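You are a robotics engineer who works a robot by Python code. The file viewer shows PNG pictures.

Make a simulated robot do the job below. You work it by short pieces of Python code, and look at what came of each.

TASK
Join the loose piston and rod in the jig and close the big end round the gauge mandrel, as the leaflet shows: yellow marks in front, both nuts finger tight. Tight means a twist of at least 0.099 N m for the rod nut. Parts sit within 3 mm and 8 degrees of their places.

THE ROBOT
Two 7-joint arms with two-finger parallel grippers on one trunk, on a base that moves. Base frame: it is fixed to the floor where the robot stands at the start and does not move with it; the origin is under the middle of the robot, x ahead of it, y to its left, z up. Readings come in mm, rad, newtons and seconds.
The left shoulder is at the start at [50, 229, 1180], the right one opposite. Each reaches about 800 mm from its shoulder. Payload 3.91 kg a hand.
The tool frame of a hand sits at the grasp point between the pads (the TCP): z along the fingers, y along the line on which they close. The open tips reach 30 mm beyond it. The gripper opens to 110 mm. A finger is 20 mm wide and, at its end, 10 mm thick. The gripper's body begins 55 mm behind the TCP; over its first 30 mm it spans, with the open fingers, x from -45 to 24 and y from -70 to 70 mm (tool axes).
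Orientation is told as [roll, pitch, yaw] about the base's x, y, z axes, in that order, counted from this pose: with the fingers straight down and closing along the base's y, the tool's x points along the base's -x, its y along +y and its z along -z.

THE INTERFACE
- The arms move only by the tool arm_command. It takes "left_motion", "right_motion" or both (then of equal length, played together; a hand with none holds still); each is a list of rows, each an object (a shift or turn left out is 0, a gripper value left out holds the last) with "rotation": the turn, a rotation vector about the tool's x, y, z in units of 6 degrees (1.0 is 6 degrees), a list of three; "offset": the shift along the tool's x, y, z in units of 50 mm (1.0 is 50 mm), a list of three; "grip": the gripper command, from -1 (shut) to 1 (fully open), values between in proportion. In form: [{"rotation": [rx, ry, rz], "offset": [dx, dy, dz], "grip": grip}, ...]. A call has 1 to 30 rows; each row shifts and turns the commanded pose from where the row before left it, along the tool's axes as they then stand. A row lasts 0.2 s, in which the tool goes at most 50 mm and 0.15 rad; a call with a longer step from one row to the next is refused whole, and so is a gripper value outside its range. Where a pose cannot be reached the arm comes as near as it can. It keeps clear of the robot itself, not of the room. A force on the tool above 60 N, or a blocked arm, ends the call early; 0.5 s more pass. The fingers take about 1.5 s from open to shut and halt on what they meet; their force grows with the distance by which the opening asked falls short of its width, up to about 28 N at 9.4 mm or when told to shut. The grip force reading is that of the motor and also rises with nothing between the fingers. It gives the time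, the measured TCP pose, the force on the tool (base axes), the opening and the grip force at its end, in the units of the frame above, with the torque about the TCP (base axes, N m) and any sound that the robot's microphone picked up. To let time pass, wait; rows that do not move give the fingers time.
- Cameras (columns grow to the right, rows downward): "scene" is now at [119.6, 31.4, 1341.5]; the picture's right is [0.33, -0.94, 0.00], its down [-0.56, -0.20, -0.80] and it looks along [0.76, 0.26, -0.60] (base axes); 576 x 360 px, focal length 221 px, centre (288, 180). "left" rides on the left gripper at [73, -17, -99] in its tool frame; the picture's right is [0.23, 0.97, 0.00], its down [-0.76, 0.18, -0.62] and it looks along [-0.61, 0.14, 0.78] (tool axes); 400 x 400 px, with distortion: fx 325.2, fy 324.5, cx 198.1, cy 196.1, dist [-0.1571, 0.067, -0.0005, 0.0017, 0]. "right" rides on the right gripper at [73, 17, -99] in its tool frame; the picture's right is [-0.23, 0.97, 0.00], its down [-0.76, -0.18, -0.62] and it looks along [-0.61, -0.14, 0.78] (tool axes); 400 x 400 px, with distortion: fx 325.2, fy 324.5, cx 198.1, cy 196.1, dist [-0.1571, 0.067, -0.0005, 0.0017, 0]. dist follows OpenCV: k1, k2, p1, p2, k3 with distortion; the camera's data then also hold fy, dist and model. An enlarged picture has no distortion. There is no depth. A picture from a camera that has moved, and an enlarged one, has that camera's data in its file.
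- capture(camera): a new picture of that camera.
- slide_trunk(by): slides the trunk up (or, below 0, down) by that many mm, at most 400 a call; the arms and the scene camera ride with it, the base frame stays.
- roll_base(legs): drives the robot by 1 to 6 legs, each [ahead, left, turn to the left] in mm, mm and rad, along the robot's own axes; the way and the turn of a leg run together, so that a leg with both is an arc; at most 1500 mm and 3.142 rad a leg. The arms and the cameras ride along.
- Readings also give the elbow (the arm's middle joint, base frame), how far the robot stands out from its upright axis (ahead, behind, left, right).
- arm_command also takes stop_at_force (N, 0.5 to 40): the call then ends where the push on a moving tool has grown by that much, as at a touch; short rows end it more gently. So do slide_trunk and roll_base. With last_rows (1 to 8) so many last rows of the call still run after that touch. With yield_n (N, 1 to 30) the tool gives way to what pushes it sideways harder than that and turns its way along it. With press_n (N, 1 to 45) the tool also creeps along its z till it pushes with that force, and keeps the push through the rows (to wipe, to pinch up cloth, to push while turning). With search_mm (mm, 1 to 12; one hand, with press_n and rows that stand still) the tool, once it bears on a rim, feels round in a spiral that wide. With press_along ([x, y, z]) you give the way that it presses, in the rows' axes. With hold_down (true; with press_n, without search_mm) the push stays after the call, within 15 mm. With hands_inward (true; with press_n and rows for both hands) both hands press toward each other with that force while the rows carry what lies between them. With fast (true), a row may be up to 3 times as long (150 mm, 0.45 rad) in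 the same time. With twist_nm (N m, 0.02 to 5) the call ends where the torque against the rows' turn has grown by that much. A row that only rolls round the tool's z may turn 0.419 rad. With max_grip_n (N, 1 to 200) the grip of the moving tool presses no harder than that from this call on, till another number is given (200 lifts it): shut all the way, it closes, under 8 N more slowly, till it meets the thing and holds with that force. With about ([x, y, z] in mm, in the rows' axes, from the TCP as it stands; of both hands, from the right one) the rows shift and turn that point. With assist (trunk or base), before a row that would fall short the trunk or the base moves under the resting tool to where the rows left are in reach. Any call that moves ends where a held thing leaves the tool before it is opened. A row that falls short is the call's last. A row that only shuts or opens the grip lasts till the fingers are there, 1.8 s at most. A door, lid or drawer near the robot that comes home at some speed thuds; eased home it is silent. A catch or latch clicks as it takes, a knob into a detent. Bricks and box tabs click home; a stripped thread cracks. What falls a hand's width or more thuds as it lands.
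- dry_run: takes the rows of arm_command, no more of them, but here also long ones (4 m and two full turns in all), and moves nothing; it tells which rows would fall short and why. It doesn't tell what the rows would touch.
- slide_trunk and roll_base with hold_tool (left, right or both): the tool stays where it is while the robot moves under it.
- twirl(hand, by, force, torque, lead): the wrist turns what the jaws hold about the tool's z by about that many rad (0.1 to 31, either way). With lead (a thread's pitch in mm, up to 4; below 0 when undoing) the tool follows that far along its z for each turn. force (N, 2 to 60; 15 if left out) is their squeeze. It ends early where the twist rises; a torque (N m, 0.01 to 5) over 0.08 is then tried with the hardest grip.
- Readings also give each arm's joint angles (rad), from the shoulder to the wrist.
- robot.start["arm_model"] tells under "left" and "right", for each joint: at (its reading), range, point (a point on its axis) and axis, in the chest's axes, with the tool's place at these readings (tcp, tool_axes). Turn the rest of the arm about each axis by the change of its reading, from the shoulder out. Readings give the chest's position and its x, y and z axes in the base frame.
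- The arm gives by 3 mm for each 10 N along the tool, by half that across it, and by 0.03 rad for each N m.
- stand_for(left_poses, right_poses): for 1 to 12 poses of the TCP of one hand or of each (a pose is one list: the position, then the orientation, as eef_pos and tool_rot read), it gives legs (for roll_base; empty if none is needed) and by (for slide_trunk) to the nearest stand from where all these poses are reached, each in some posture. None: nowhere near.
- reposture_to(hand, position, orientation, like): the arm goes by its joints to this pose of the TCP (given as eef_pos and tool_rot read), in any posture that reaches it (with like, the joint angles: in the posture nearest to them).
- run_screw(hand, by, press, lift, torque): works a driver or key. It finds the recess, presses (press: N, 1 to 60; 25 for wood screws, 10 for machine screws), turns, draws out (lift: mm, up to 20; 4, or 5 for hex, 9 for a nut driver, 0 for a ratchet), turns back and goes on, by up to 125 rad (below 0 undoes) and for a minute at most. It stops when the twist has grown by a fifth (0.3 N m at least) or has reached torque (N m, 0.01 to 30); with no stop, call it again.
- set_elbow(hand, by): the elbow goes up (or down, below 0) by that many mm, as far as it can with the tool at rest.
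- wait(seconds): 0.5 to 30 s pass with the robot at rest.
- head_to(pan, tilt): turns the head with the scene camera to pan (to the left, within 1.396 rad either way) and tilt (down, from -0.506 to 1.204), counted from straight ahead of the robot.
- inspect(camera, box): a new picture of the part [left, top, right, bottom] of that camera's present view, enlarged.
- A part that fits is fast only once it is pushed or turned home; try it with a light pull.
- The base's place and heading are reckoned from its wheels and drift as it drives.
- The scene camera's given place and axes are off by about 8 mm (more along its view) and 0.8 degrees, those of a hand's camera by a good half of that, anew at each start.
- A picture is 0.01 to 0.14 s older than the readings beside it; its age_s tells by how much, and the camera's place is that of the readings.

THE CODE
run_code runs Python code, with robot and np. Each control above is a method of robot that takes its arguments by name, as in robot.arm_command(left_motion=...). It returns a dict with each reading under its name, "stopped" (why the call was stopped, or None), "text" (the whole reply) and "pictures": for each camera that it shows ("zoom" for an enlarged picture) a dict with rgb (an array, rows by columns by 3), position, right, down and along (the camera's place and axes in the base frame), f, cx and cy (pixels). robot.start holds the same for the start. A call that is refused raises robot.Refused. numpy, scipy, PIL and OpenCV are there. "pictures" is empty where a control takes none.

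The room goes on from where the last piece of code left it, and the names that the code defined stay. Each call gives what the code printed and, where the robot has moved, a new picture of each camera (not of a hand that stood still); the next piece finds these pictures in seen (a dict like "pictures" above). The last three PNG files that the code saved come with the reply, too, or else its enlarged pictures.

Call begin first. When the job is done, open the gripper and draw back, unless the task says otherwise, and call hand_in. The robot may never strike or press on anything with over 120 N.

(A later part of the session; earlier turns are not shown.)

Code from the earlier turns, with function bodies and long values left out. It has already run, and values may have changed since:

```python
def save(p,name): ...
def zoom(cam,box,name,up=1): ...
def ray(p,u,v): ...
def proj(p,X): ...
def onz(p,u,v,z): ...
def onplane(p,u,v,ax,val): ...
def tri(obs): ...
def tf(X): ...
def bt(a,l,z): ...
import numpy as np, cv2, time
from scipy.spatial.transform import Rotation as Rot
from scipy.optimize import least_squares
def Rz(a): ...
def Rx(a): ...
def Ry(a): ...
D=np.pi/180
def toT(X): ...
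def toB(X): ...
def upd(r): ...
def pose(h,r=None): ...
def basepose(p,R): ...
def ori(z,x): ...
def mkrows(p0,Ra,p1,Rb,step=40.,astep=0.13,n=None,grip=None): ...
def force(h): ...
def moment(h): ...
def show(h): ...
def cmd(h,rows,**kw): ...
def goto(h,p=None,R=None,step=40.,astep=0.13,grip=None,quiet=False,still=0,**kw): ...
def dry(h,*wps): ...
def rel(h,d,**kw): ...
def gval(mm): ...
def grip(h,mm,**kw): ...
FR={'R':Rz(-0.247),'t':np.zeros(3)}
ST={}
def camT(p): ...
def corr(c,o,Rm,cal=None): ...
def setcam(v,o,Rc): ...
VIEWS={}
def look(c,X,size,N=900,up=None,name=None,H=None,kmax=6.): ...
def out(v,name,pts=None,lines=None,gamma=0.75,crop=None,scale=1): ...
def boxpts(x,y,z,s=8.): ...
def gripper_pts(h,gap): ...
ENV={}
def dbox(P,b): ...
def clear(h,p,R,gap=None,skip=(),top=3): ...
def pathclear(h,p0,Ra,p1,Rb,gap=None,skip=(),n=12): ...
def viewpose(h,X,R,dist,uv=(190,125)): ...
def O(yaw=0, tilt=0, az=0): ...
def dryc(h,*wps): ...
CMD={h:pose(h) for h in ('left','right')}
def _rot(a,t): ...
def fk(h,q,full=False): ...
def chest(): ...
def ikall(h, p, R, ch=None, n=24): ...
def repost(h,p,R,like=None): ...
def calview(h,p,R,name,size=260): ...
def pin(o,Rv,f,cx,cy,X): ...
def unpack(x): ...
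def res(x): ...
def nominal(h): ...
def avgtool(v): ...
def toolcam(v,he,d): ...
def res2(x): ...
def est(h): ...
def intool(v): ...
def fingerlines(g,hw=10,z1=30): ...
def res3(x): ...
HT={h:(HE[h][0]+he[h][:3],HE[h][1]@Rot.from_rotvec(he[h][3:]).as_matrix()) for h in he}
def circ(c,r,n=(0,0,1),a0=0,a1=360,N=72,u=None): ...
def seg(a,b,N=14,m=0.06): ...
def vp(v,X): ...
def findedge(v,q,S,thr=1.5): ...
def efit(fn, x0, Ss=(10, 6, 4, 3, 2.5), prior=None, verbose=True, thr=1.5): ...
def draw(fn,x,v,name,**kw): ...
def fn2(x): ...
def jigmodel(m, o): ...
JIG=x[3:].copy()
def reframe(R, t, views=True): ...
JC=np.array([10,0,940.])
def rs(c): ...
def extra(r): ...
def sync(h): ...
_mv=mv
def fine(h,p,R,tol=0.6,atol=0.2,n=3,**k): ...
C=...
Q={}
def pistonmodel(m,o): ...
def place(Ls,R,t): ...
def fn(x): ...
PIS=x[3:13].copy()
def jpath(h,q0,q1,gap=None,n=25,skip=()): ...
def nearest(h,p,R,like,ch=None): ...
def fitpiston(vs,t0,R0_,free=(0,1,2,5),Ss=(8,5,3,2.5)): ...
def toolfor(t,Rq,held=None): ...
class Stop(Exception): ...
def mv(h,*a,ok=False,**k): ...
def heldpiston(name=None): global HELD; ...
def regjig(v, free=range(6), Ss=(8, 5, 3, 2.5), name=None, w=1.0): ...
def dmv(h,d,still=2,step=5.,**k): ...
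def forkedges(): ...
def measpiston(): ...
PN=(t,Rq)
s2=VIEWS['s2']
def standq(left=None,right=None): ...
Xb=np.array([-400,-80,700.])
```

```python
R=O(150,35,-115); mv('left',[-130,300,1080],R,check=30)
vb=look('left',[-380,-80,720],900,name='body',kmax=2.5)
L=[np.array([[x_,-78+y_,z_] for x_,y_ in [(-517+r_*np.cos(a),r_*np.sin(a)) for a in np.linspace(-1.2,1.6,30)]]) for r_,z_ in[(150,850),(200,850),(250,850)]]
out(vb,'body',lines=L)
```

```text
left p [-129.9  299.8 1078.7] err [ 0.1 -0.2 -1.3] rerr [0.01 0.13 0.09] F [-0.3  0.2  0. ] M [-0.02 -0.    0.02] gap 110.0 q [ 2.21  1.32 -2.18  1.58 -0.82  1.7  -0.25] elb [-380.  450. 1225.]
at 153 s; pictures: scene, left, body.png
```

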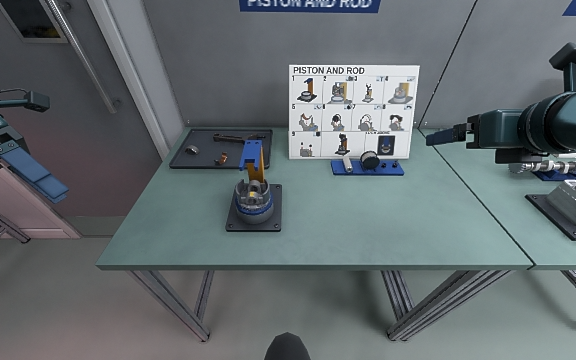

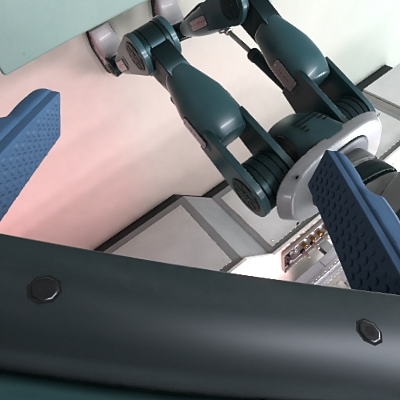

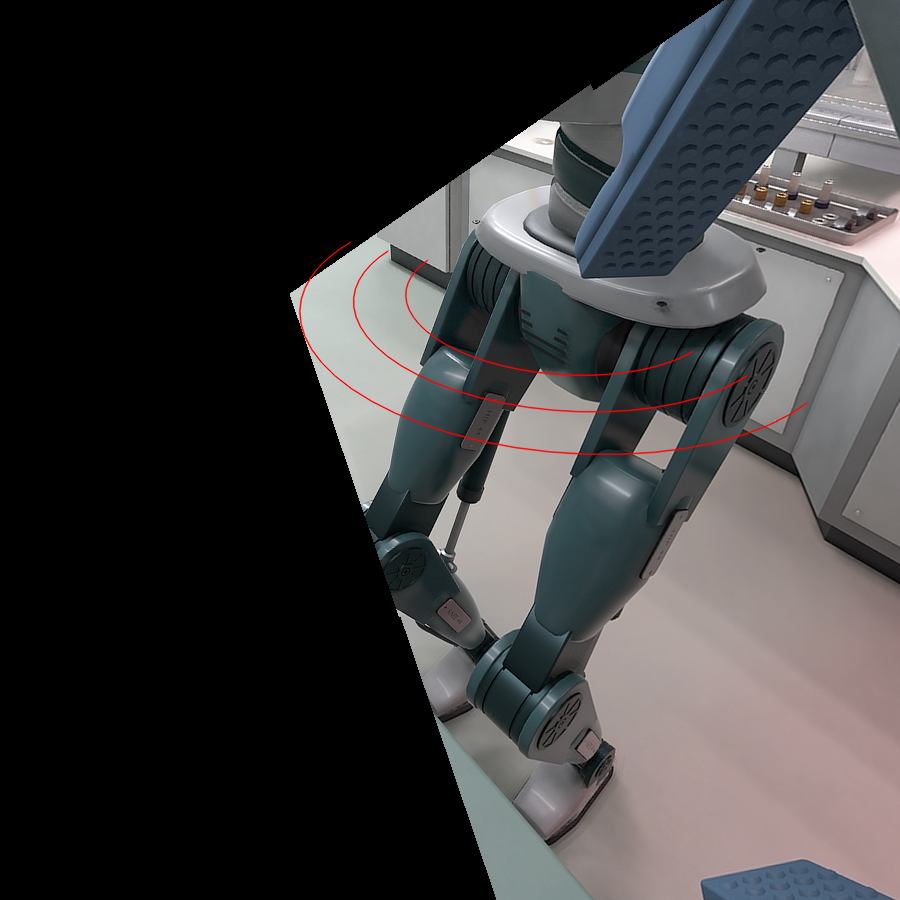

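```python
mv('left',[-110,300,1150],O(110,20,-30),check=30)
def basenow():
    x_,y_,hd=ST['robot x, y, heading']; p=toT([x_,y_,0]); return p[0],p[1],hd+np.arctan2(FR['R'][1,0],FR['R'][0,0])
def drive(x_,y_,hd,turn_first=True,**k):
    x0,y0,h0=basenow(); d=np.array([x_-x0,y_-y0,0]); legs=[]
    dr=Rz(-(hd if turn_first else h0))@d; tl=[0.,0.,float(hd-h0)]; ml=[float(dr[0]),float(dr[1]),0.]
    legs=[l for l in([tl,ml] if turn_first else [ml,tl]) if max(abs(l[0]),abs(l[1]),abs(l[2])*500)>2]
    r=upd(robot.roll_base(legs=legs,**k)); extra(r); print('base',np.array(basenow()),r['stopped'])
    for h in CMD: sync(h); show(h)
    return r
drive(-350,45,-0.45)
```

```text
left p [-109.   299.6 1152.3] err [ 1.  -0.4  2.3] rerr [-0.09 -0.27  0.02] F [0.2 0.1 0. ] M [0.01 0.01 0.01] gap 110.0 q [ 2.39  1.45 -1.95  1.93 -1.32  1.59 -0.69] elb [-419.  456. 1218.]
base [-355.22   38.17   -0.45] None
left p [ 174.9  208.3 1151.3] z [ 0.2  -0.28 -0.94] x [-0.11 -0.96  0.27] F [-1.2 -0.2  0.1] M [-0.   -0.01  0.01] gap 110.0 gf 0.1 q [ 2.39  1.45 -1.95  1.94 -1.32  1.59 -0.69] elb [ -37.  479. 1219.]
right p [ -72.3 -447.5 1120.6] z [ 0.7  -0.32 -0.64] x [ 0.58 -0.27  0.77] F [-0.4 -0.5 -0.2] M [ 0.02  0.04 -0.02] gap 101.7 gf 0.1 q [ 1.63  1.42 -1.4   2.28  1.05 -1.18 -2.19] elb [-482. -492. 1189.]
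at 158 s; pictures: scene, right, left
```

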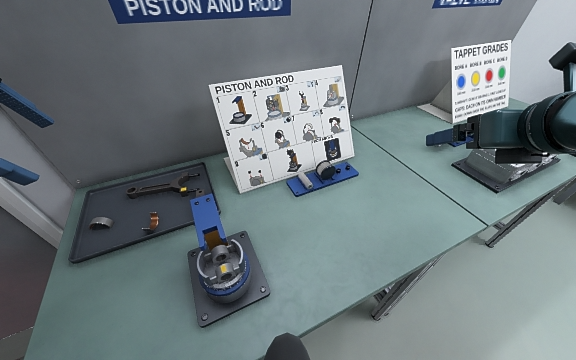

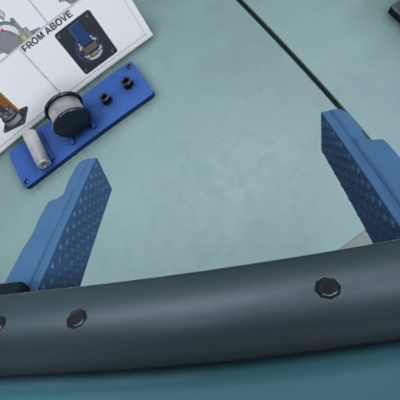

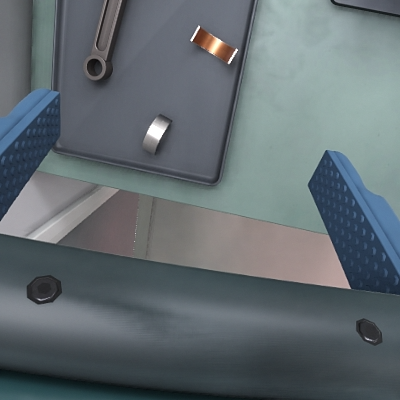

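```python
def fitframe(vs,Ss=(14,8,5,3,2.5),x0=(0,0,0,0),name=None,apply=True,extraL=None):
    Ls=[jigmodel(JIG,v['position'])+(extraL(v) if extraL else []) for v in vs]
    def fn(x):
        R=Rz(x[3]); r=[]
        for i,(v,LL) in enumerate(zip(vs,Ls)):
            dd=x[4+3*i:7+3*i]; r+=[(v,L@R.T+x[:3]+dd) for L in LL]
        return r
    x=efit(fn,np.r_[x0,np.zeros(3*len(vs))],Ss,prior=lambda x:x[4:]/0.5); print('   jig at',x[:3],'yaw deg',round(x[3]/D,3),'per view',x[4:])
    if name: draw(fn,x,vs[-1],name)
    if apply: R=Rz(-x[3]); reframe(R,-R@np.r_[x[:2],0],views=vs)
    return x
def pistonL(v): return place(pistonmodel(PIS,v['position']-PN[0])[:8],PN[1],PN[0])
vs=look('scene',JC,300,N=700); fitframe([vs],Ss=(16,10,6,4,3),name='a')
V=[]
for R in (O(90,40,-80),O(140,45,-50)):
    p=viewpose('left',JC,R,340); mv('left',p,R,check=30); V.append(look('left',JC,280,kmax=3))
fitframe(V,name='b',extraL=pistonL)
```

```text
fit n 310 of 350 median px 0.44 inl 0.84
   jig at [-2.39  2.57 -0.16] yaw deg 0.277 per view [ 0. -0.  0.]
   > left hand out of reach, approached as far as the arm can: row 7 (row 7: joint 4 at its end (1 is at the shoulder); short by 18.0 mm and 0.035 rad)
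   CMD reset to reading
left p [  12.5   85.7 1146.5] err [19.4 13.   0.2] rerr [ 1.72 -0.51  0.07] F [-0.  -0.1  0. ] M [ 0.    0.01 -0.02] gap 110.0 q [ 2.34  1.51 -1.78  2.51 -1.18  1.19 -0.04] elb [ -45.  486. 1204.]
Traceback (most recent call last):
  File "code50", line 16, in <module>
    p=viewpose('left',JC,R,340); mv('left',p,R,check=30); V.append(look('left',JC,280,kmax=3))
                                 ~~^^^^^^^^^^^^^^^^^^^^^
  File "code39", line 6, in mv
    if not ok: raise Stop('out of reach')
               ^^^^^^^^^^^^^^^^^^^^^^^^^^
Stop: out of reach
at 160 s; pictures: scene, left, a.png
```

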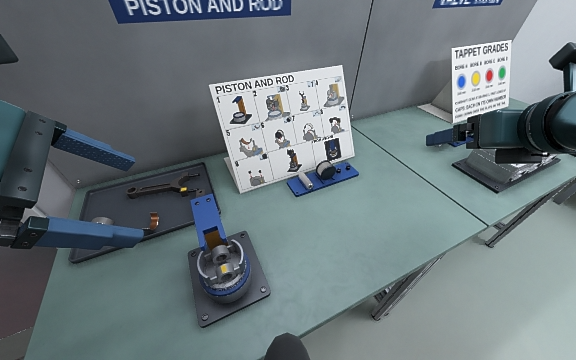

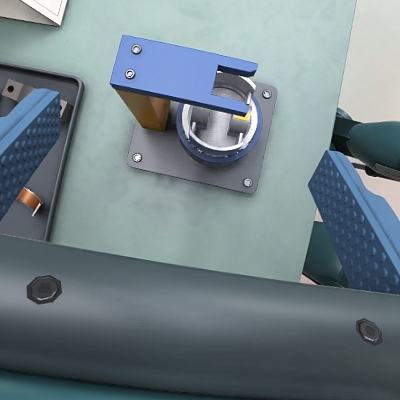

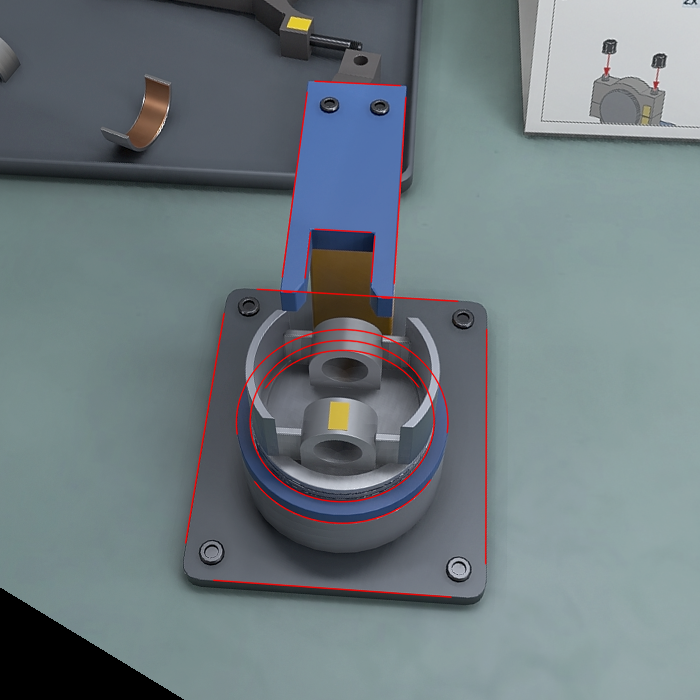

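```python
def mv(h,p=None,R=None,ok=False,dry=True,**k):
    p0,Ra=CMD[h]; p_=p0 if p is None else np.array(p,float); R_=Ra if R is None else R
    if dry and (np.linalg.norm(p_-p0)>12 or np.linalg.norm(Rot.from_matrix(Ra.T@R_).as_rotvec())>0.05):
        q=robot.dry_run(**{h+'_motion':mkrows(p0,Ra,p_,R_,n=min(30,len(mkrows(p0,Ra,p_,R_,35,0.12))))})
        if 'every row' not in q['text']: raise Stop('dry run: '+q['text'])
    r=_mv(h,p,R,**k)
    if 'out of reach' in r['text']:
        sync(h)
        if not ok: raise Stop('out of reach')
    if r['stopped']:
        sync(h)
        if not ok: raise Stop(r['stopped'])
    return r
OCC={'fork':([13,-19.5,1008],[89.5,19.5,1019]),'p1':([-15.5,12,1008],[14,19.5,1019]),'p2':([-15.5,-19.5,1008],[14,-12,1019]),'post':([62.5,-19.5,859],[89.5,19.5,1008]),'nest':('cyl',0,0,47,859,902),'piston':('cyl',0,0,40.3,895,944)}
def visible(v,Ls,occ=None,minlen=4,hands=True):
    occ=OCC if occ is None else occ; o=v['position']; res=[]
    for L in Ls:
        d=o-L; n=np.linalg.norm(d,axis=1)[:,None]; d=d/n
        ts=np.r_[np.arange(2,60,2.),np.arange(60,n.min()-25,4.)]; P=(L[:,None]+d[:,None]*ts[None,:,None]).reshape(-1,3); hid=np.zeros(len(P),bool)
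        for b in occ.values(): hid|=dbox(P,b)<-0.2
        if hands:
            for h in('left','right'):
                p,R=v['avg'] if v['cam']==h else v.get('other',{}).get(h,CMD[h]); Q=(P-p)@R; g=(v['gap'] if v['cam']==h else ST[h+'_finger_gap'])/2; Q[:,1]=abs(Q[:,1])
                for b in(([-11,g,-60],[11,g+12,31]),([-11,g,-60],[11,g+17,5]),([-46,-1,-110],[25,71,-54])): hid|=dbox(Q,b)<0
        vis=~hid.reshape(len(L),-1).any(1); i=0
        while i<len(L):
            j=i
            while j<len(L) and vis[j]: j+=1
            if j-i>=minlen: res.append(L[i:j])
            i=j+1
    return res
_jm=jigmodel
def jiglines(v):
    Ls=_jm(JIG,v['position'])
    Ls=[Ls[0]]*0+Ls[1:2]+Ls[(3 if len(Ls)==16 else 2):]+place(pistonmodel(PIS,v['position']-PN[0])[:8],PN[1],PN[0]+[0,0,-0.1])
    return visible(v,Ls)
def fitframe(vs,Ss=(14,8,5,3,2.5),x0=(0,0,0,0),name=None,apply=True):
    Ls=[jiglines(v) for v in vs]
    def fn(x):
        R=Rz(x[3]); r=[]
        for i,(v,LL) in enumerate(zip(vs,Ls)):
            dd=x[4+3*i:7+3*i]; r+=[(v,L@R.T+x[:3]+dd) for L in LL]
        return r
    x=efit(fn,np.r_[x0,np.zeros(3*len(vs))],Ss,prior=lambda x:x[4:]/0.5); print('   jig at',x[:3],'yaw deg',round(x[3]/D,3),'per view',x[4:])
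    if name: draw(fn,x,vs[-1],name)
    if apply: R=Rz(-x[3]); reframe(R,-R@np.r_[x[:2],0],views=vs)
    return x
V=[look('left',JC,280,kmax=3)]
R=O(90,0,0); p=viewpose('left',JC,R,340,(230,100)); print(p); mv('left',p,R,check=30); V.append(look('left',JC,280,kmax=3))
fitframe(V,name='b')
```

```text
[  53.07  -43.68 1154.65]
left p [  47.6  -45.3 1152.9] err [-5.5 -1.7 -1.8] rerr [ 0.23  0.23 -0.53] F [ 0.2 -0.1  0.3] M [0.03 0.   0.02] gap 110.0 q [ 2.3   0.52 -1.93  1.83 -0.95  1.48  0.04] elb [  44.  252. 1360.]
   fit n 573 of 570 median px 0.26 inl 0.93
   jig at [ 1.05  0.45 -0.13] yaw deg 0.105 per view [ 0.13 -1.49  0.2  -0.67  0.06 -0.45]
at 162 s; pictures: scene, left, b.png
```

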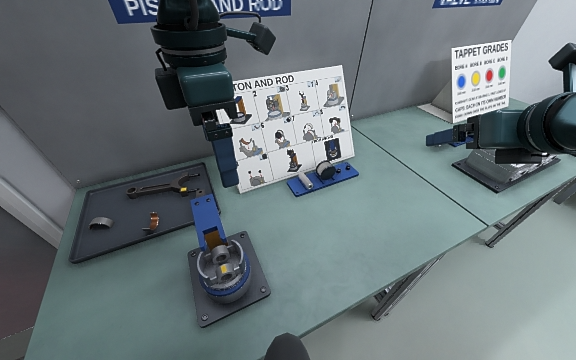

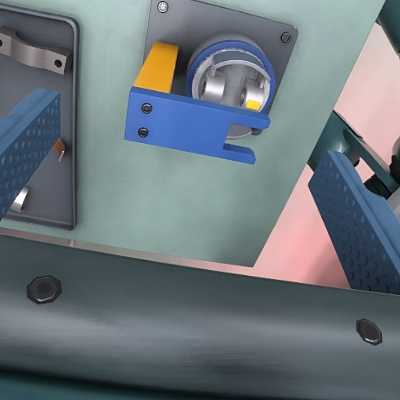

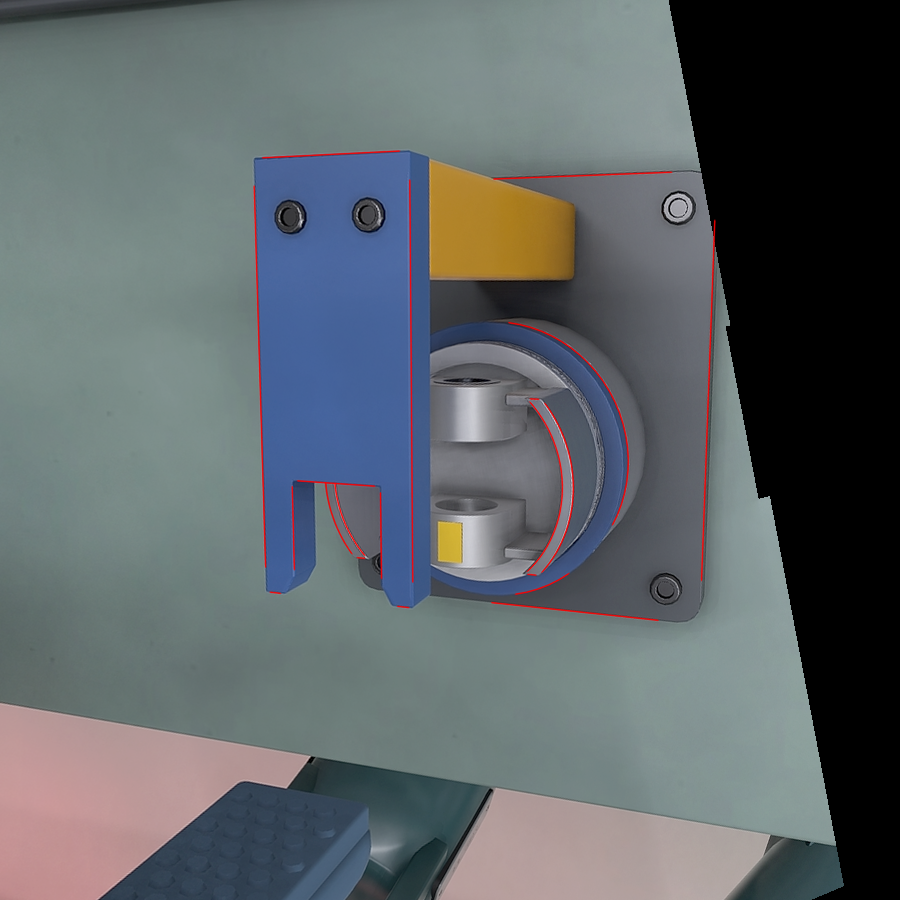

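```python
RC=np.array([335,90,868.])
W=[(viewpose('left',RC,R,d,uv),R) for R,d,uv in [(O(90,25,-80),300,(190,125)),(O(15,5,0),270,(190,110)),(O(-55,10,-30),290,(190,125))]]
for p,R in W: print(p,clear('left',p,R))
sync('left'); mv('left',[200,120,1150],O(90,15,-80),check=30)
for i,(p,R) in enumerate(W):
    mv('left',p,R,check=30); look('left',RC,250,N=1300,H=700,name='r%d'%i,up=[1,0,0.])
```

```text
[ 327.67  108.45 1046.57] [(58.3, 'f-', 'wall'), (62.8, 'body', 'wall'), (79.9, 'wrist', 'wall')]
[ 289.55   79.77 1012.71] [(95.9, 'body', 'leaflet'), (98.1, 'f-', 'leaflet'), (98.5, 'f+', 'tray')]
[ 276.5   144.22 1017.86] [(100.0, 'f-', 'tray'), (106.5, 'body', 'wall'), (108.8, 'f+', 'tray')]
left p [ 203.3  122.4 1151.5] err [3.3 2.4 1.5] rerr [-0.07 -0.03  0.12] F [ 0.2  0.1 -0. ] M [-0.   -0.01  0.01] gap 110.0 q [ 2.29  1.11 -2.    1.7  -1.14  1.51 -0.55] elb [  20.  412. 1275.]
left p [ 328.4  110.1 1046.1] err [ 0.7  1.6 -0.5] rerr [-0.33 -0.21  0.24] F [ 0.1 -0.5 -0.2] M [-0.03 -0.03  0.02] gap 110.0 q [ 1.91  0.96 -2.    1.22 -1.03  1.18 -0.98] elb [  68.  359. 1236.]
left p [ 292.8   81.2 1015.2] err [3.3 1.5 2.5] rerr [ 0.06 -0.09  0.17] F [ 0.3 -0.2 -0. ] M [-0.01  0.    0.  ] gap 110.0 q [ 1.9   0.78 -2.03  1.34 -1.37  1.36 -1.93] elb [  85.  310. 1245.]
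Traceback (most recent call last):
  File "code52", line 6, in <module>
    mv('left',p,R,check=30); look('left',RC,250,N=1300,H=700,name='r%d'%i,up=[1,0,0.])
    ~~^^^^^^^^^^^^^^^^^^^^^
  File "code51", line 5, in mv
    if 'every row' not in q['text']: raise Stop('dry run: '+q['text'])
                                     ^^^^^^^^^^^^^^^^^^^^^^^^^^^^^^^^^
Stop: dry run: left hand would fall short: row 11 (row 11: joint 7 at its end (1 is at the shoulder); short by 5.0 mm and 0.105 rad; another posture of the arm reaches the last pose; with assist the robot looks for a place from which the rows are in reach)
at 169 s; pictures: scene, left, r0.png, r1.png
```

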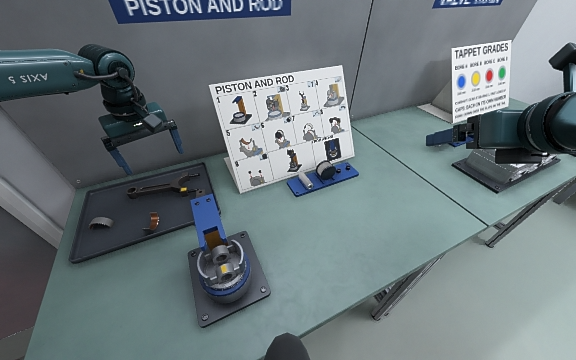

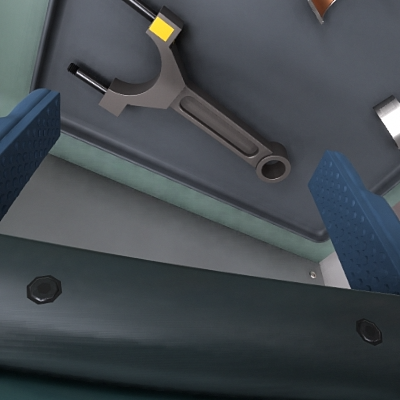

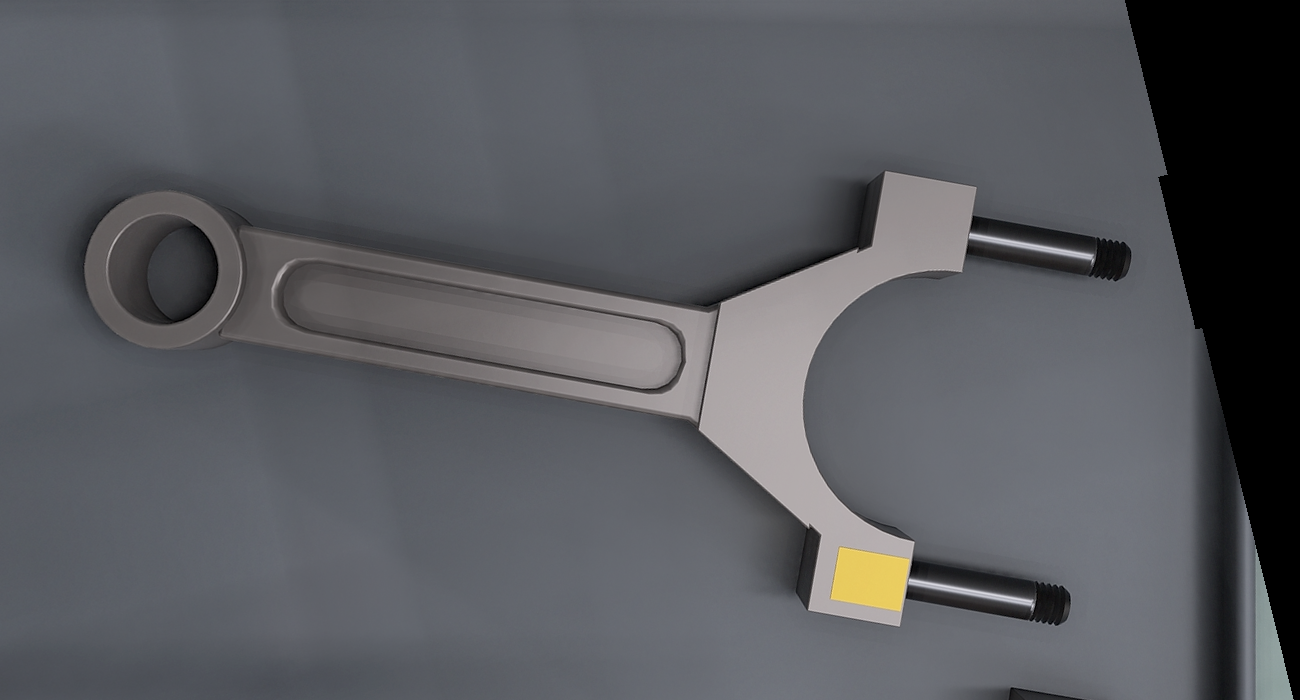

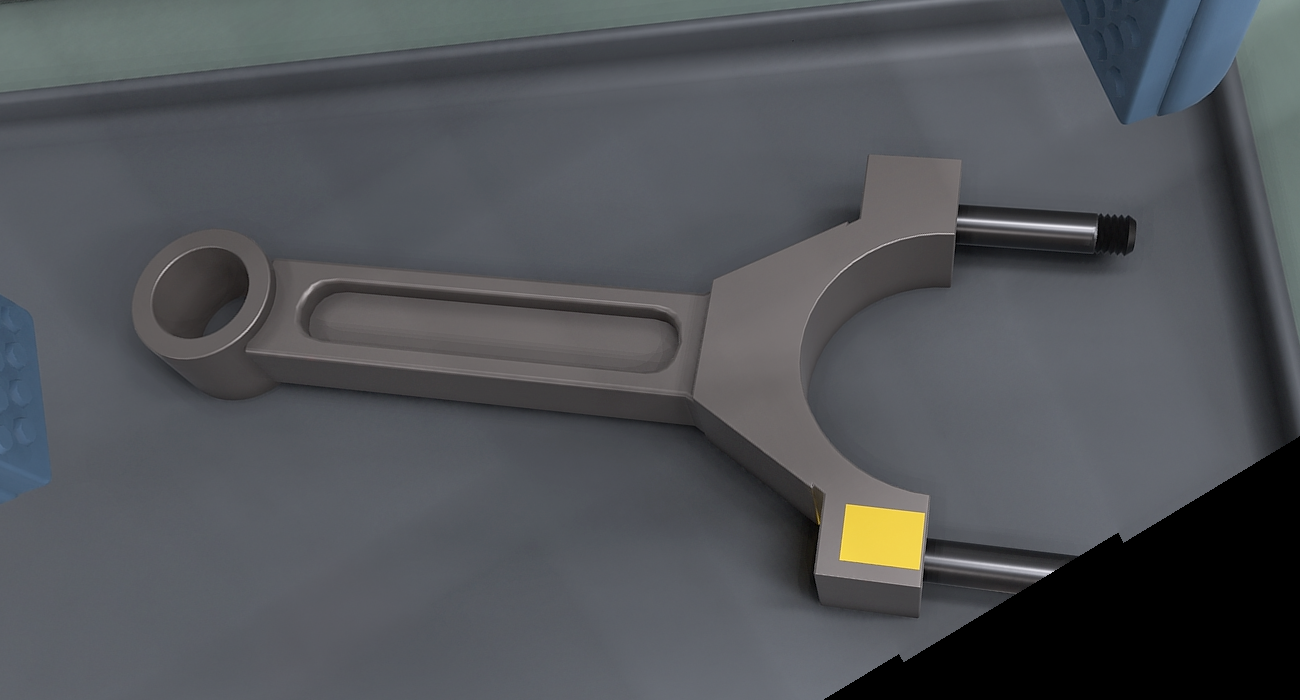

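```python
R=O(75,0,0); p=viewpose('left',RC,R,290,(190,110)); print(p,clear('left',p,R)); mv('left',p,R,check=30); look('left',RC,250,N=1300,H=700,name='r2',up=[1,0,0.])
r0,r1,r2=[VIEWS['r%d'%i] for i in range(3)]
C={'fo_b':((885,171),(869,155)),'fo_t':((977,187),(961,160)),'fi_t':((962,270),(954,233)),'ni_t':((914,542),(929,495)),'no_t':((900,626),(921,586)),'no_b':((810,611),(815,573)),'neck_f':((720,303),(714,280)),'neck_n':((699,429),(693,398)),
 'small':((163,269),(201,291)),'sh_n':((220,333),(246,351)),'Yf':((871,248),(860,220)),'studf':((1128,262),(1133,235))}
for k,c in C.items(): Q[k],e=tri([(v,*u) for v,u in zip((r0,r1),c)]); print(k,Q[k],e)
print(onplane(r1,918,617,0,Q['no_t'][0]))
```

```text
[ 326.79   48.58 1034.43] [(24.5, 'cam', 'leaflet'), (50.9, 'body', 'wall'), (58.5, 'f-', 'wall')]
Traceback (most recent call last):
  File "code53", line 1, in <module>
    R=O(75,0,0); p=viewpose('left',RC,R,290,(190,110)); print(p,clear('left',p,R)); mv('left',p,R,check=30); look('left',RC,250,N=1300,H=700,name='r2',up=[1,0,0.])
                                                                                    ~~^^^^^^^^^^^^^^^^^^^^^
  File "code51", line 6, in mv
    r=_mv(h,p,R,**k)
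Exception: too near (24.5, 'cam', 'leaflet')
at 169 s; pictures: scene
```

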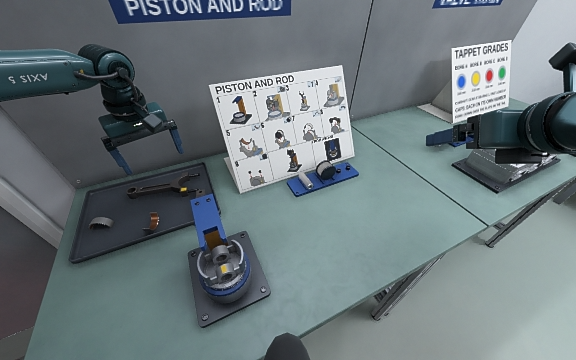

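```python
R=O(70,0,0); p=viewpose('left',RC+[0,22,0],R,290,(190,125)); print(p,clear('left',p,R)); mv('left',p,R,check=30); look('left',RC,250,N=1300,H=700,name='r2',up=[1,0,0.])
r0,r1,r2=[VIEWS['r%d'%i] for i in range(3)]
C={'fo_b':((885,171),(869,155)),'fo_t':((977,187),(961,160)),'fi_t':((962,270),(954,233)),'ni_t':((914,542),(929,495)),'no_t':((900,626),(921,586)),'no_b':((810,611),(815,573)),'neck_f':((720,303),(714,280)),'neck_n':((699,429),(693,398)),
 'small':((163,269),(201,291)),'sh_n':((220,333),(246,351)),'Yf':((871,248),(860,220)),'studf':((1128,262),(1133,235))}
for k,c in C.items(): Q[k],e=tri([(v,*u) for v,u in zip((r0,r1),c)]); print(k,Q[k],e)
print(onplane(r1,918,617,0,Q['no_t'][0]))
def boxlines(x,y,z):
    c=np.array([[a,b,d_] for a in x for b in y for d_ in z],float); return [c[[i,j]] for i in range(8) for j in range(i) if (c[i]!=c[j]).sum()==1]
def handlines(h):
    p,R=est(h); sy=-17 if h=='left' else 17
    return place(boxlines((-45,24),(-70,70),(-85,-55))+boxlines((45,105),(sy-32,sy+32),(-140,-78))+boxlines((-50,50),(-55,55),(-240,-85)),R,p)
p,R=est('left'); v=look('scene',p-R[:,2]*100,380); out(v,'a',lines=handlines('left'))
```

```text
[ 321.77   60.08 1029.09] [(34.7, 'cam', 'leaflet'), (54.1, 'body', 'wall'), (64.4, 'f-', 'wall')]
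left p [ 324.1   62.6 1029.2] err [2.3 2.5 0.1] rerr [-0.24  0.02  0.34] F [ 0.2 -0.1  0.3] M [-0.03 -0.02  0.  ] gap 110.0 q [ 1.86  0.61 -2.05  1.   -1.2   1.45 -1.15] elb [  96.  257. 1249.]
fo_b [368.17  46.   877.66] [0.2, 0.2]
fo_t [365.15  29.   877.84] [0.14, 0.14]
fi_t [349.75  31.75 877.6 ] [0.16, 0.16]
ni_t [299.36  40.75 878.38] [0.27, 0.27]
no_t [283.84  43.37 878.41] [0.26, 0.26]
no_b [286.67  60.3  879.1 ] [0.06, 0.06]
neck_f [343.69  76.51 877.74] [0.38, 0.38]
neck_n [320.22  80.62 877.56] [0.17, 0.17]
small [350.09 179.97 877.87] [0.46, 0.46]
sh_n [338.23 170.76 873.35] [0.36, 0.36]
Yf [353.82  48.66 878.08] [0.22, 0.22]
studf [351.82  -1.97 867.75] [0.1, 0.1]
[283.84  43.28 857.19]
at 172 s; pictures: scene, left, r2.png, a.png
```

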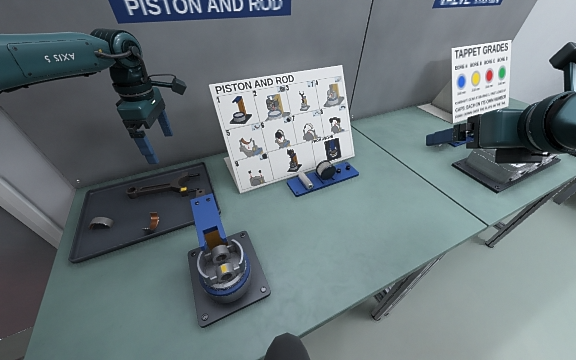

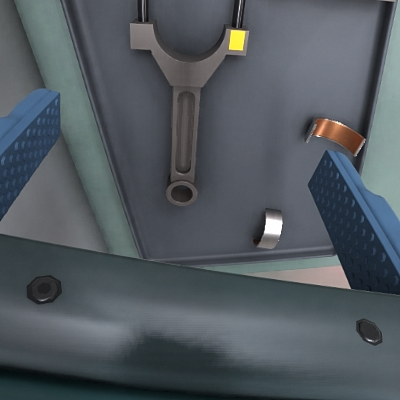

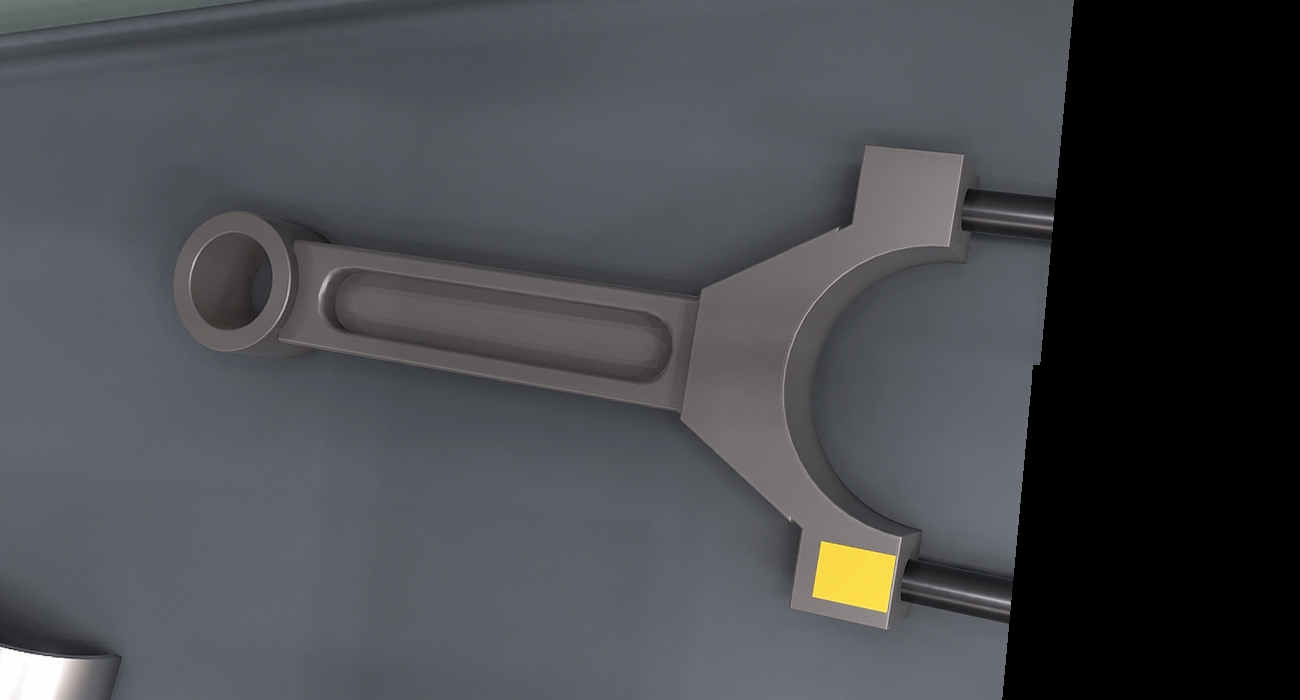

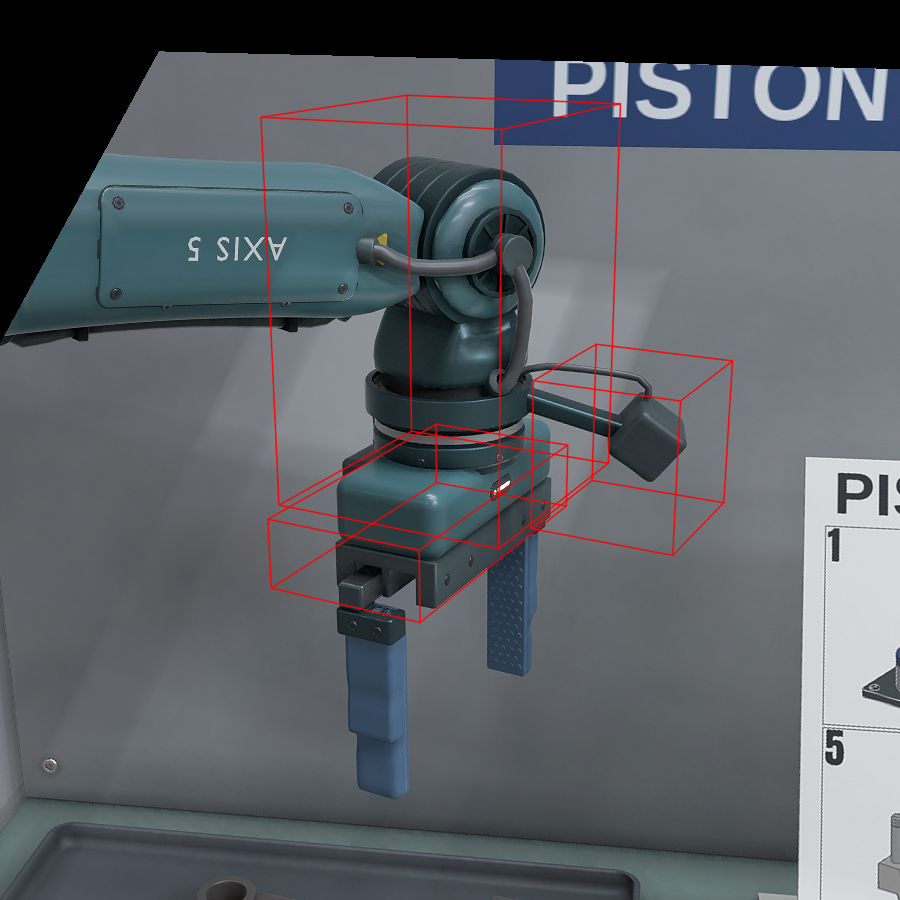

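```python
def cylsil(a,b,r,o,N=10):
    a=np.array(a,float);b=np.array(b,float);u=(b-a)/np.linalg.norm(b-a); w=o-a; w=w-u*(w@u); d=np.linalg.norm(w); w/=d; t=np.cross(u,w); c=r/d; s=np.sqrt(1-c*c)
    return [seg(a+r*(c*w+k*s*t),b+r*(c*w+k*s*t),N,0.02) for k in(1,-1)]
def rodmodel(m,o,side=None):
    L,Rb,W,hb,ht,Ro,ri,sw,st,zn,wn,yy,ys,rs,ls=m
    f=side or (-1 if o[0]<0 else 1); x=f*ht
    E=[circ([x,0,0],Ro,n=(1,0,0),N=40),circ([x,0,0],ri,n=(1,0,0),N=32),circ([x,0,L],Rb,n=(1,0,0),a0=183,a1=357,N=40)]
    for s in(1,-1):
        E+=[seg([f*st,s*sw,14],[f*st,s*sw,zn-2],24),seg([x,s*wn,zn],[x,s*yy,L-hb],12,.15),seg([x,s*yy,L-hb],[x,s*W,L-hb],6,.2),seg([x,s*W,L-hb],[x,s*W,L],8,.12),seg([x,s*W,L],[x,s*Rb,L],8,.12)]
        E+=cylsil([0,s*ys,L+6],[0,s*ys,L+23],rs,o)
    return E
def T6(x,R0_,t0): return Rot.from_rotvec(x[3:6]).as_matrix()@R0_,t0+x[:3]
mid=(Q['fo_t']+Q['no_t'])/2; zax=mid-Q['small']; zax[2]=0; Rr=ori(zax,[0,0,-1]); tr=Q['small']-[0,0,10.5]; print(np.linalg.norm(mid-Q['small']),Rr)
m0=[146.1,25.6,41.3,17.3,10.5,15,10.3,11,7,103,12,27,34.5,4,33]
vs=[r0,r1,r2]
def fn(x):
    R,t=T6(x,Rr,tr); m=np.r_[x[6:10],10.5,x[10:19],33]; r=[]
    for i,v in enumerate(vs): r+=[(v,L) for L in place(rodmodel(m,R.T@(v['position']-t)),R,t+x[19+3*i:22+3*i])]
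    return r
x=efit(fn,np.r_[np.zeros(6),m0[:4],m0[5:14],np.zeros(9)],prior=lambda x:np.r_[x[19:]/0.4,x[3:5]/0.002]); print(x)
ROD=np.r_[x[6:10],10.5,x[10:19],33]; print(dict(zip('L,Rb,W,hb,ht,Ro,ri,sw,st,zn,wn,yy,ys,rs,ls'.split(','),ROD.round(2)))); RR,RT=T6(x,Rr,tr); print(RR,RT)
draw(fn,x,r0,'a');draw(fn,x,r1,'b')
```

```text
146.04471408149965 [[ 0.    0.98 -0.18]
 [ 0.   -0.18 -0.98]
 [-1.    0.    0.  ]]
   fit n 497 of 804 median px 0.21 inl 0.96
[ 2.47e-01  3.08e-01 -7.78e-01 -5.91e-04  8.62e-04  1.12e-03  1.47e+02  2.53e+01 -1.38e+06  1.01e+16  1.47e+01  1.03e+01  1.02e+01  6.44e+00  1.16e+06
  4.70e+02 -6.75e+02  3.37e+01  3.73e+00 -4.61e-01  2.99e-01  3.59e-01  2.74e-02 -1.52e-01 -4.61e-02  8.29e-01 -1.11e-01 -1.24e-01]
{'L': np.float64(146.57), 'Rb': np.float64(25.29), 'W': np.float64(-1382089.66), 'hb': np.float64(1.0100372979296226e+16), 'ht': np.float64(10.5), 'Ro': np.float64(14.71), 'ri': np.float64(10.27), 'sw': np.float64(10.22), 'st': np.float64(6.44), 'zn': np.float64(1161021.87), 'wn': np.float64(470.43), 'yy': np.float64(-675.4), 'ys': np.float64(33.69), 'rs': np.float64(3.73), 'ls': np.float64(33.0)}
[[-0.    0.98 -0.17]
 [-0.   -0.17 -0.98]
 [-1.   -0.    0.  ]] [350.34 180.28 866.59]
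at 172 s; pictures: a.png, b.png
```

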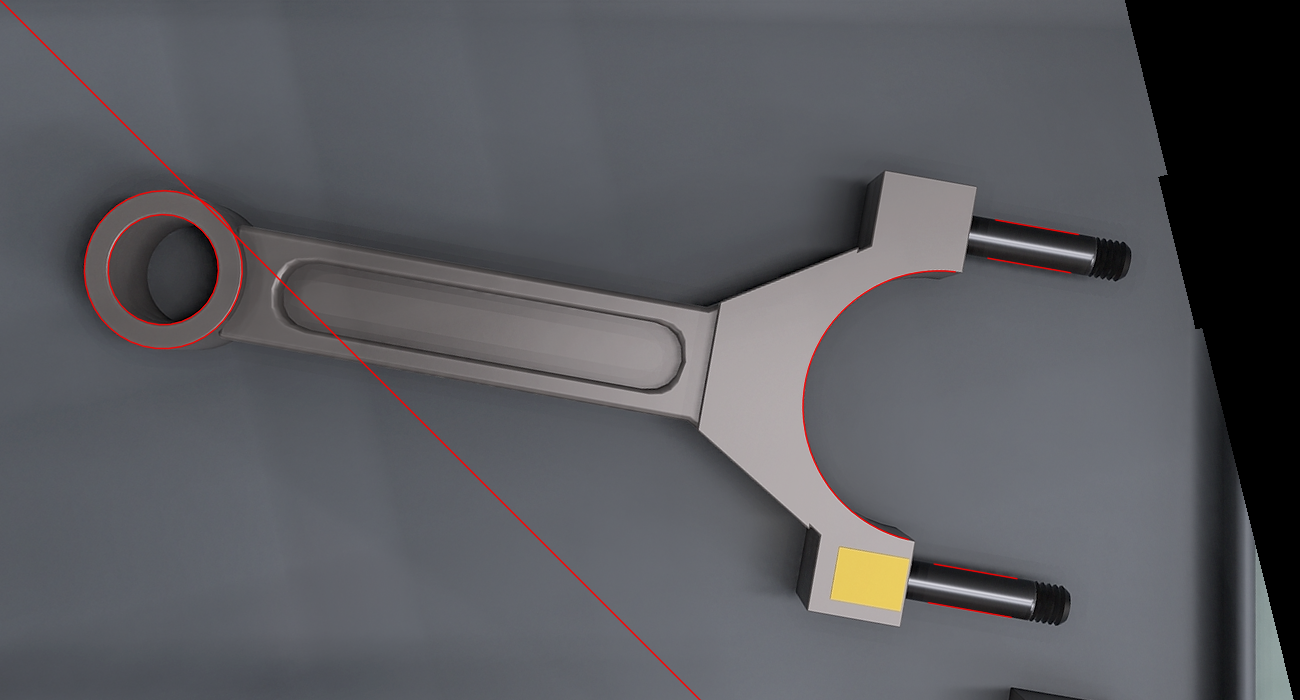

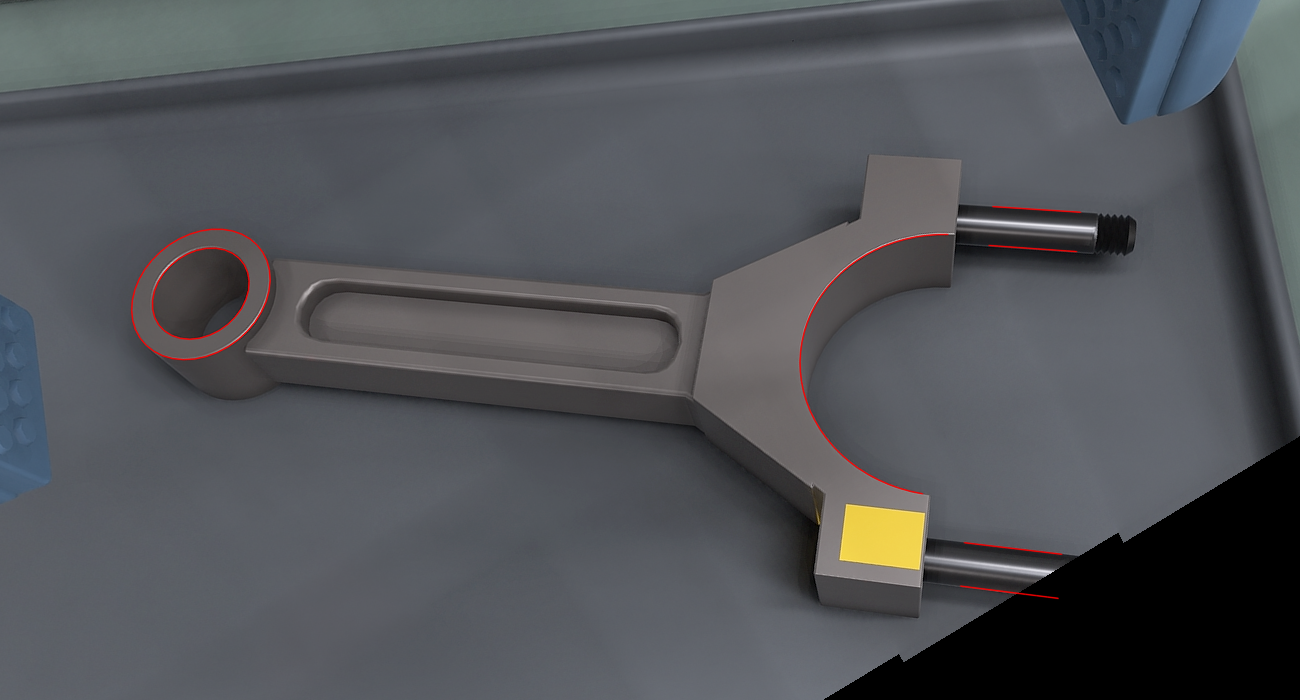

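```python
def efit(fn,x0,Ss=(10,6,4,3,2.5),prior=None,verbose=True,thr=1.5,weak=0.15):
    x=np.array(x0,float); x0=x.copy()
    for S in Ss:
        F=[findedge(v,vp(v,L),S,thr) for v,L in fn(x)]; c=max(0.6,S/5)
        def r(x):
            e=np.concatenate([(((vp(v,L)-f[0])*f[1]).sum(1))[f[2]] for (v,L),f in zip(fn(x),F)])
            e=[np.sign(e)*c*np.sqrt(np.log1p((e/c)**2)),weak*(x-x0)]
            if prior is not None: e.append(np.ravel(prior(x)))
            return np.concatenate(e)
        s=least_squares(r,x,method='lm',max_nfev=25*(len(x)+1)); x=s.x
    n=sum(f[2].sum() for f in F); e=s.fun[:n]
    if verbose: print('   fit n',n,'of',sum(len(f[2]) for f in F),'median px',np.median(abs(e)).round(2),'inl',np.mean(abs(e)<0.7).round(2))
    return x
m0=[146.1,25.5,41.3,17.3,10.5,14.7,10.3,10.5,6.5,103,12,27,33.7,3.8,33]
x=efit(fn,np.r_[np.zeros(6),m0[:4],m0[5:14],np.zeros(9)],prior=lambda x:np.r_[x[19:]/0.4,x[3:5]/0.002]); print(x)
ROD=np.r_[x[6:10],10.5,x[10:19],33]; print(dict(zip('L,Rb,W,hb,ht,Ro,ri,sw,st,zn,wn,yy,ys,rs,ls'.split(','),ROD.round(2).tolist()))); RR,RT=T6(x,Rr,tr); print(RR,RT)
draw(fn,x,r0,'a');draw(fn,x,r1,'b')
for v,u in((r1,(918,617)),(r1,(950,288)),(r2,(919,530)),(r2,(965,262))): 
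    o,d_=ray(v,*u); o=RR.T@(o-RT); d_=RR.T@d_; print(o+d_*(ROD[0]-o[2])/d_[2])
for v,u in((r0,(1130,262)),(r0,(1070,606)),(r0,(1096,257)),(r1,(1135,235))): 
    o,d_=ray(v,*u); o=RR.T@(o-RT); d_=RR.T@d_; print(o+d_*(0-o[0])/d_[0])
```

```text
fit n 785 of 804 median px 0.24 inl 0.9
[  0.47   0.53  -1.06   0.    -0.     0.   146.69  25.29  41.53  17.5   14.72  10.29  10.46   6.68 103.05  11.9   28.    33.75   3.74  -0.67   0.17   0.32
   0.02  -0.19  -0.06   0.66   0.02  -0.26]
{'L': 146.69, 'Rb': 25.29, 'W': 41.53, 'hb': 17.5, 'ht': 10.5, 'Ro': 14.72, 'ri': 10.29, 'sw': 10.46, 'st': 6.68, 'zn': 103.05, 'wn': 11.9, 'yy': 28.0, 'ys': 33.75, 'rs': 3.74, 'ls': 33.0}
[[ 0.    0.98 -0.17]
 [ 0.   -0.17 -0.98]
 [-1.    0.   -0.  ]] [350.56 180.5  866.31]
[ 16.86 -39.96 146.69]
[ 37.36  38.76 146.69]
[  6.58 -24.38 146.69]
[  9.64  25.99 146.69]
[  0.    33.29 180.39]
[  0.   -34.19 180.41]
[  0.    33.1  173.75]
[ -0.    33.83 179.93]
at 172 s; pictures: a.png, b.png
```

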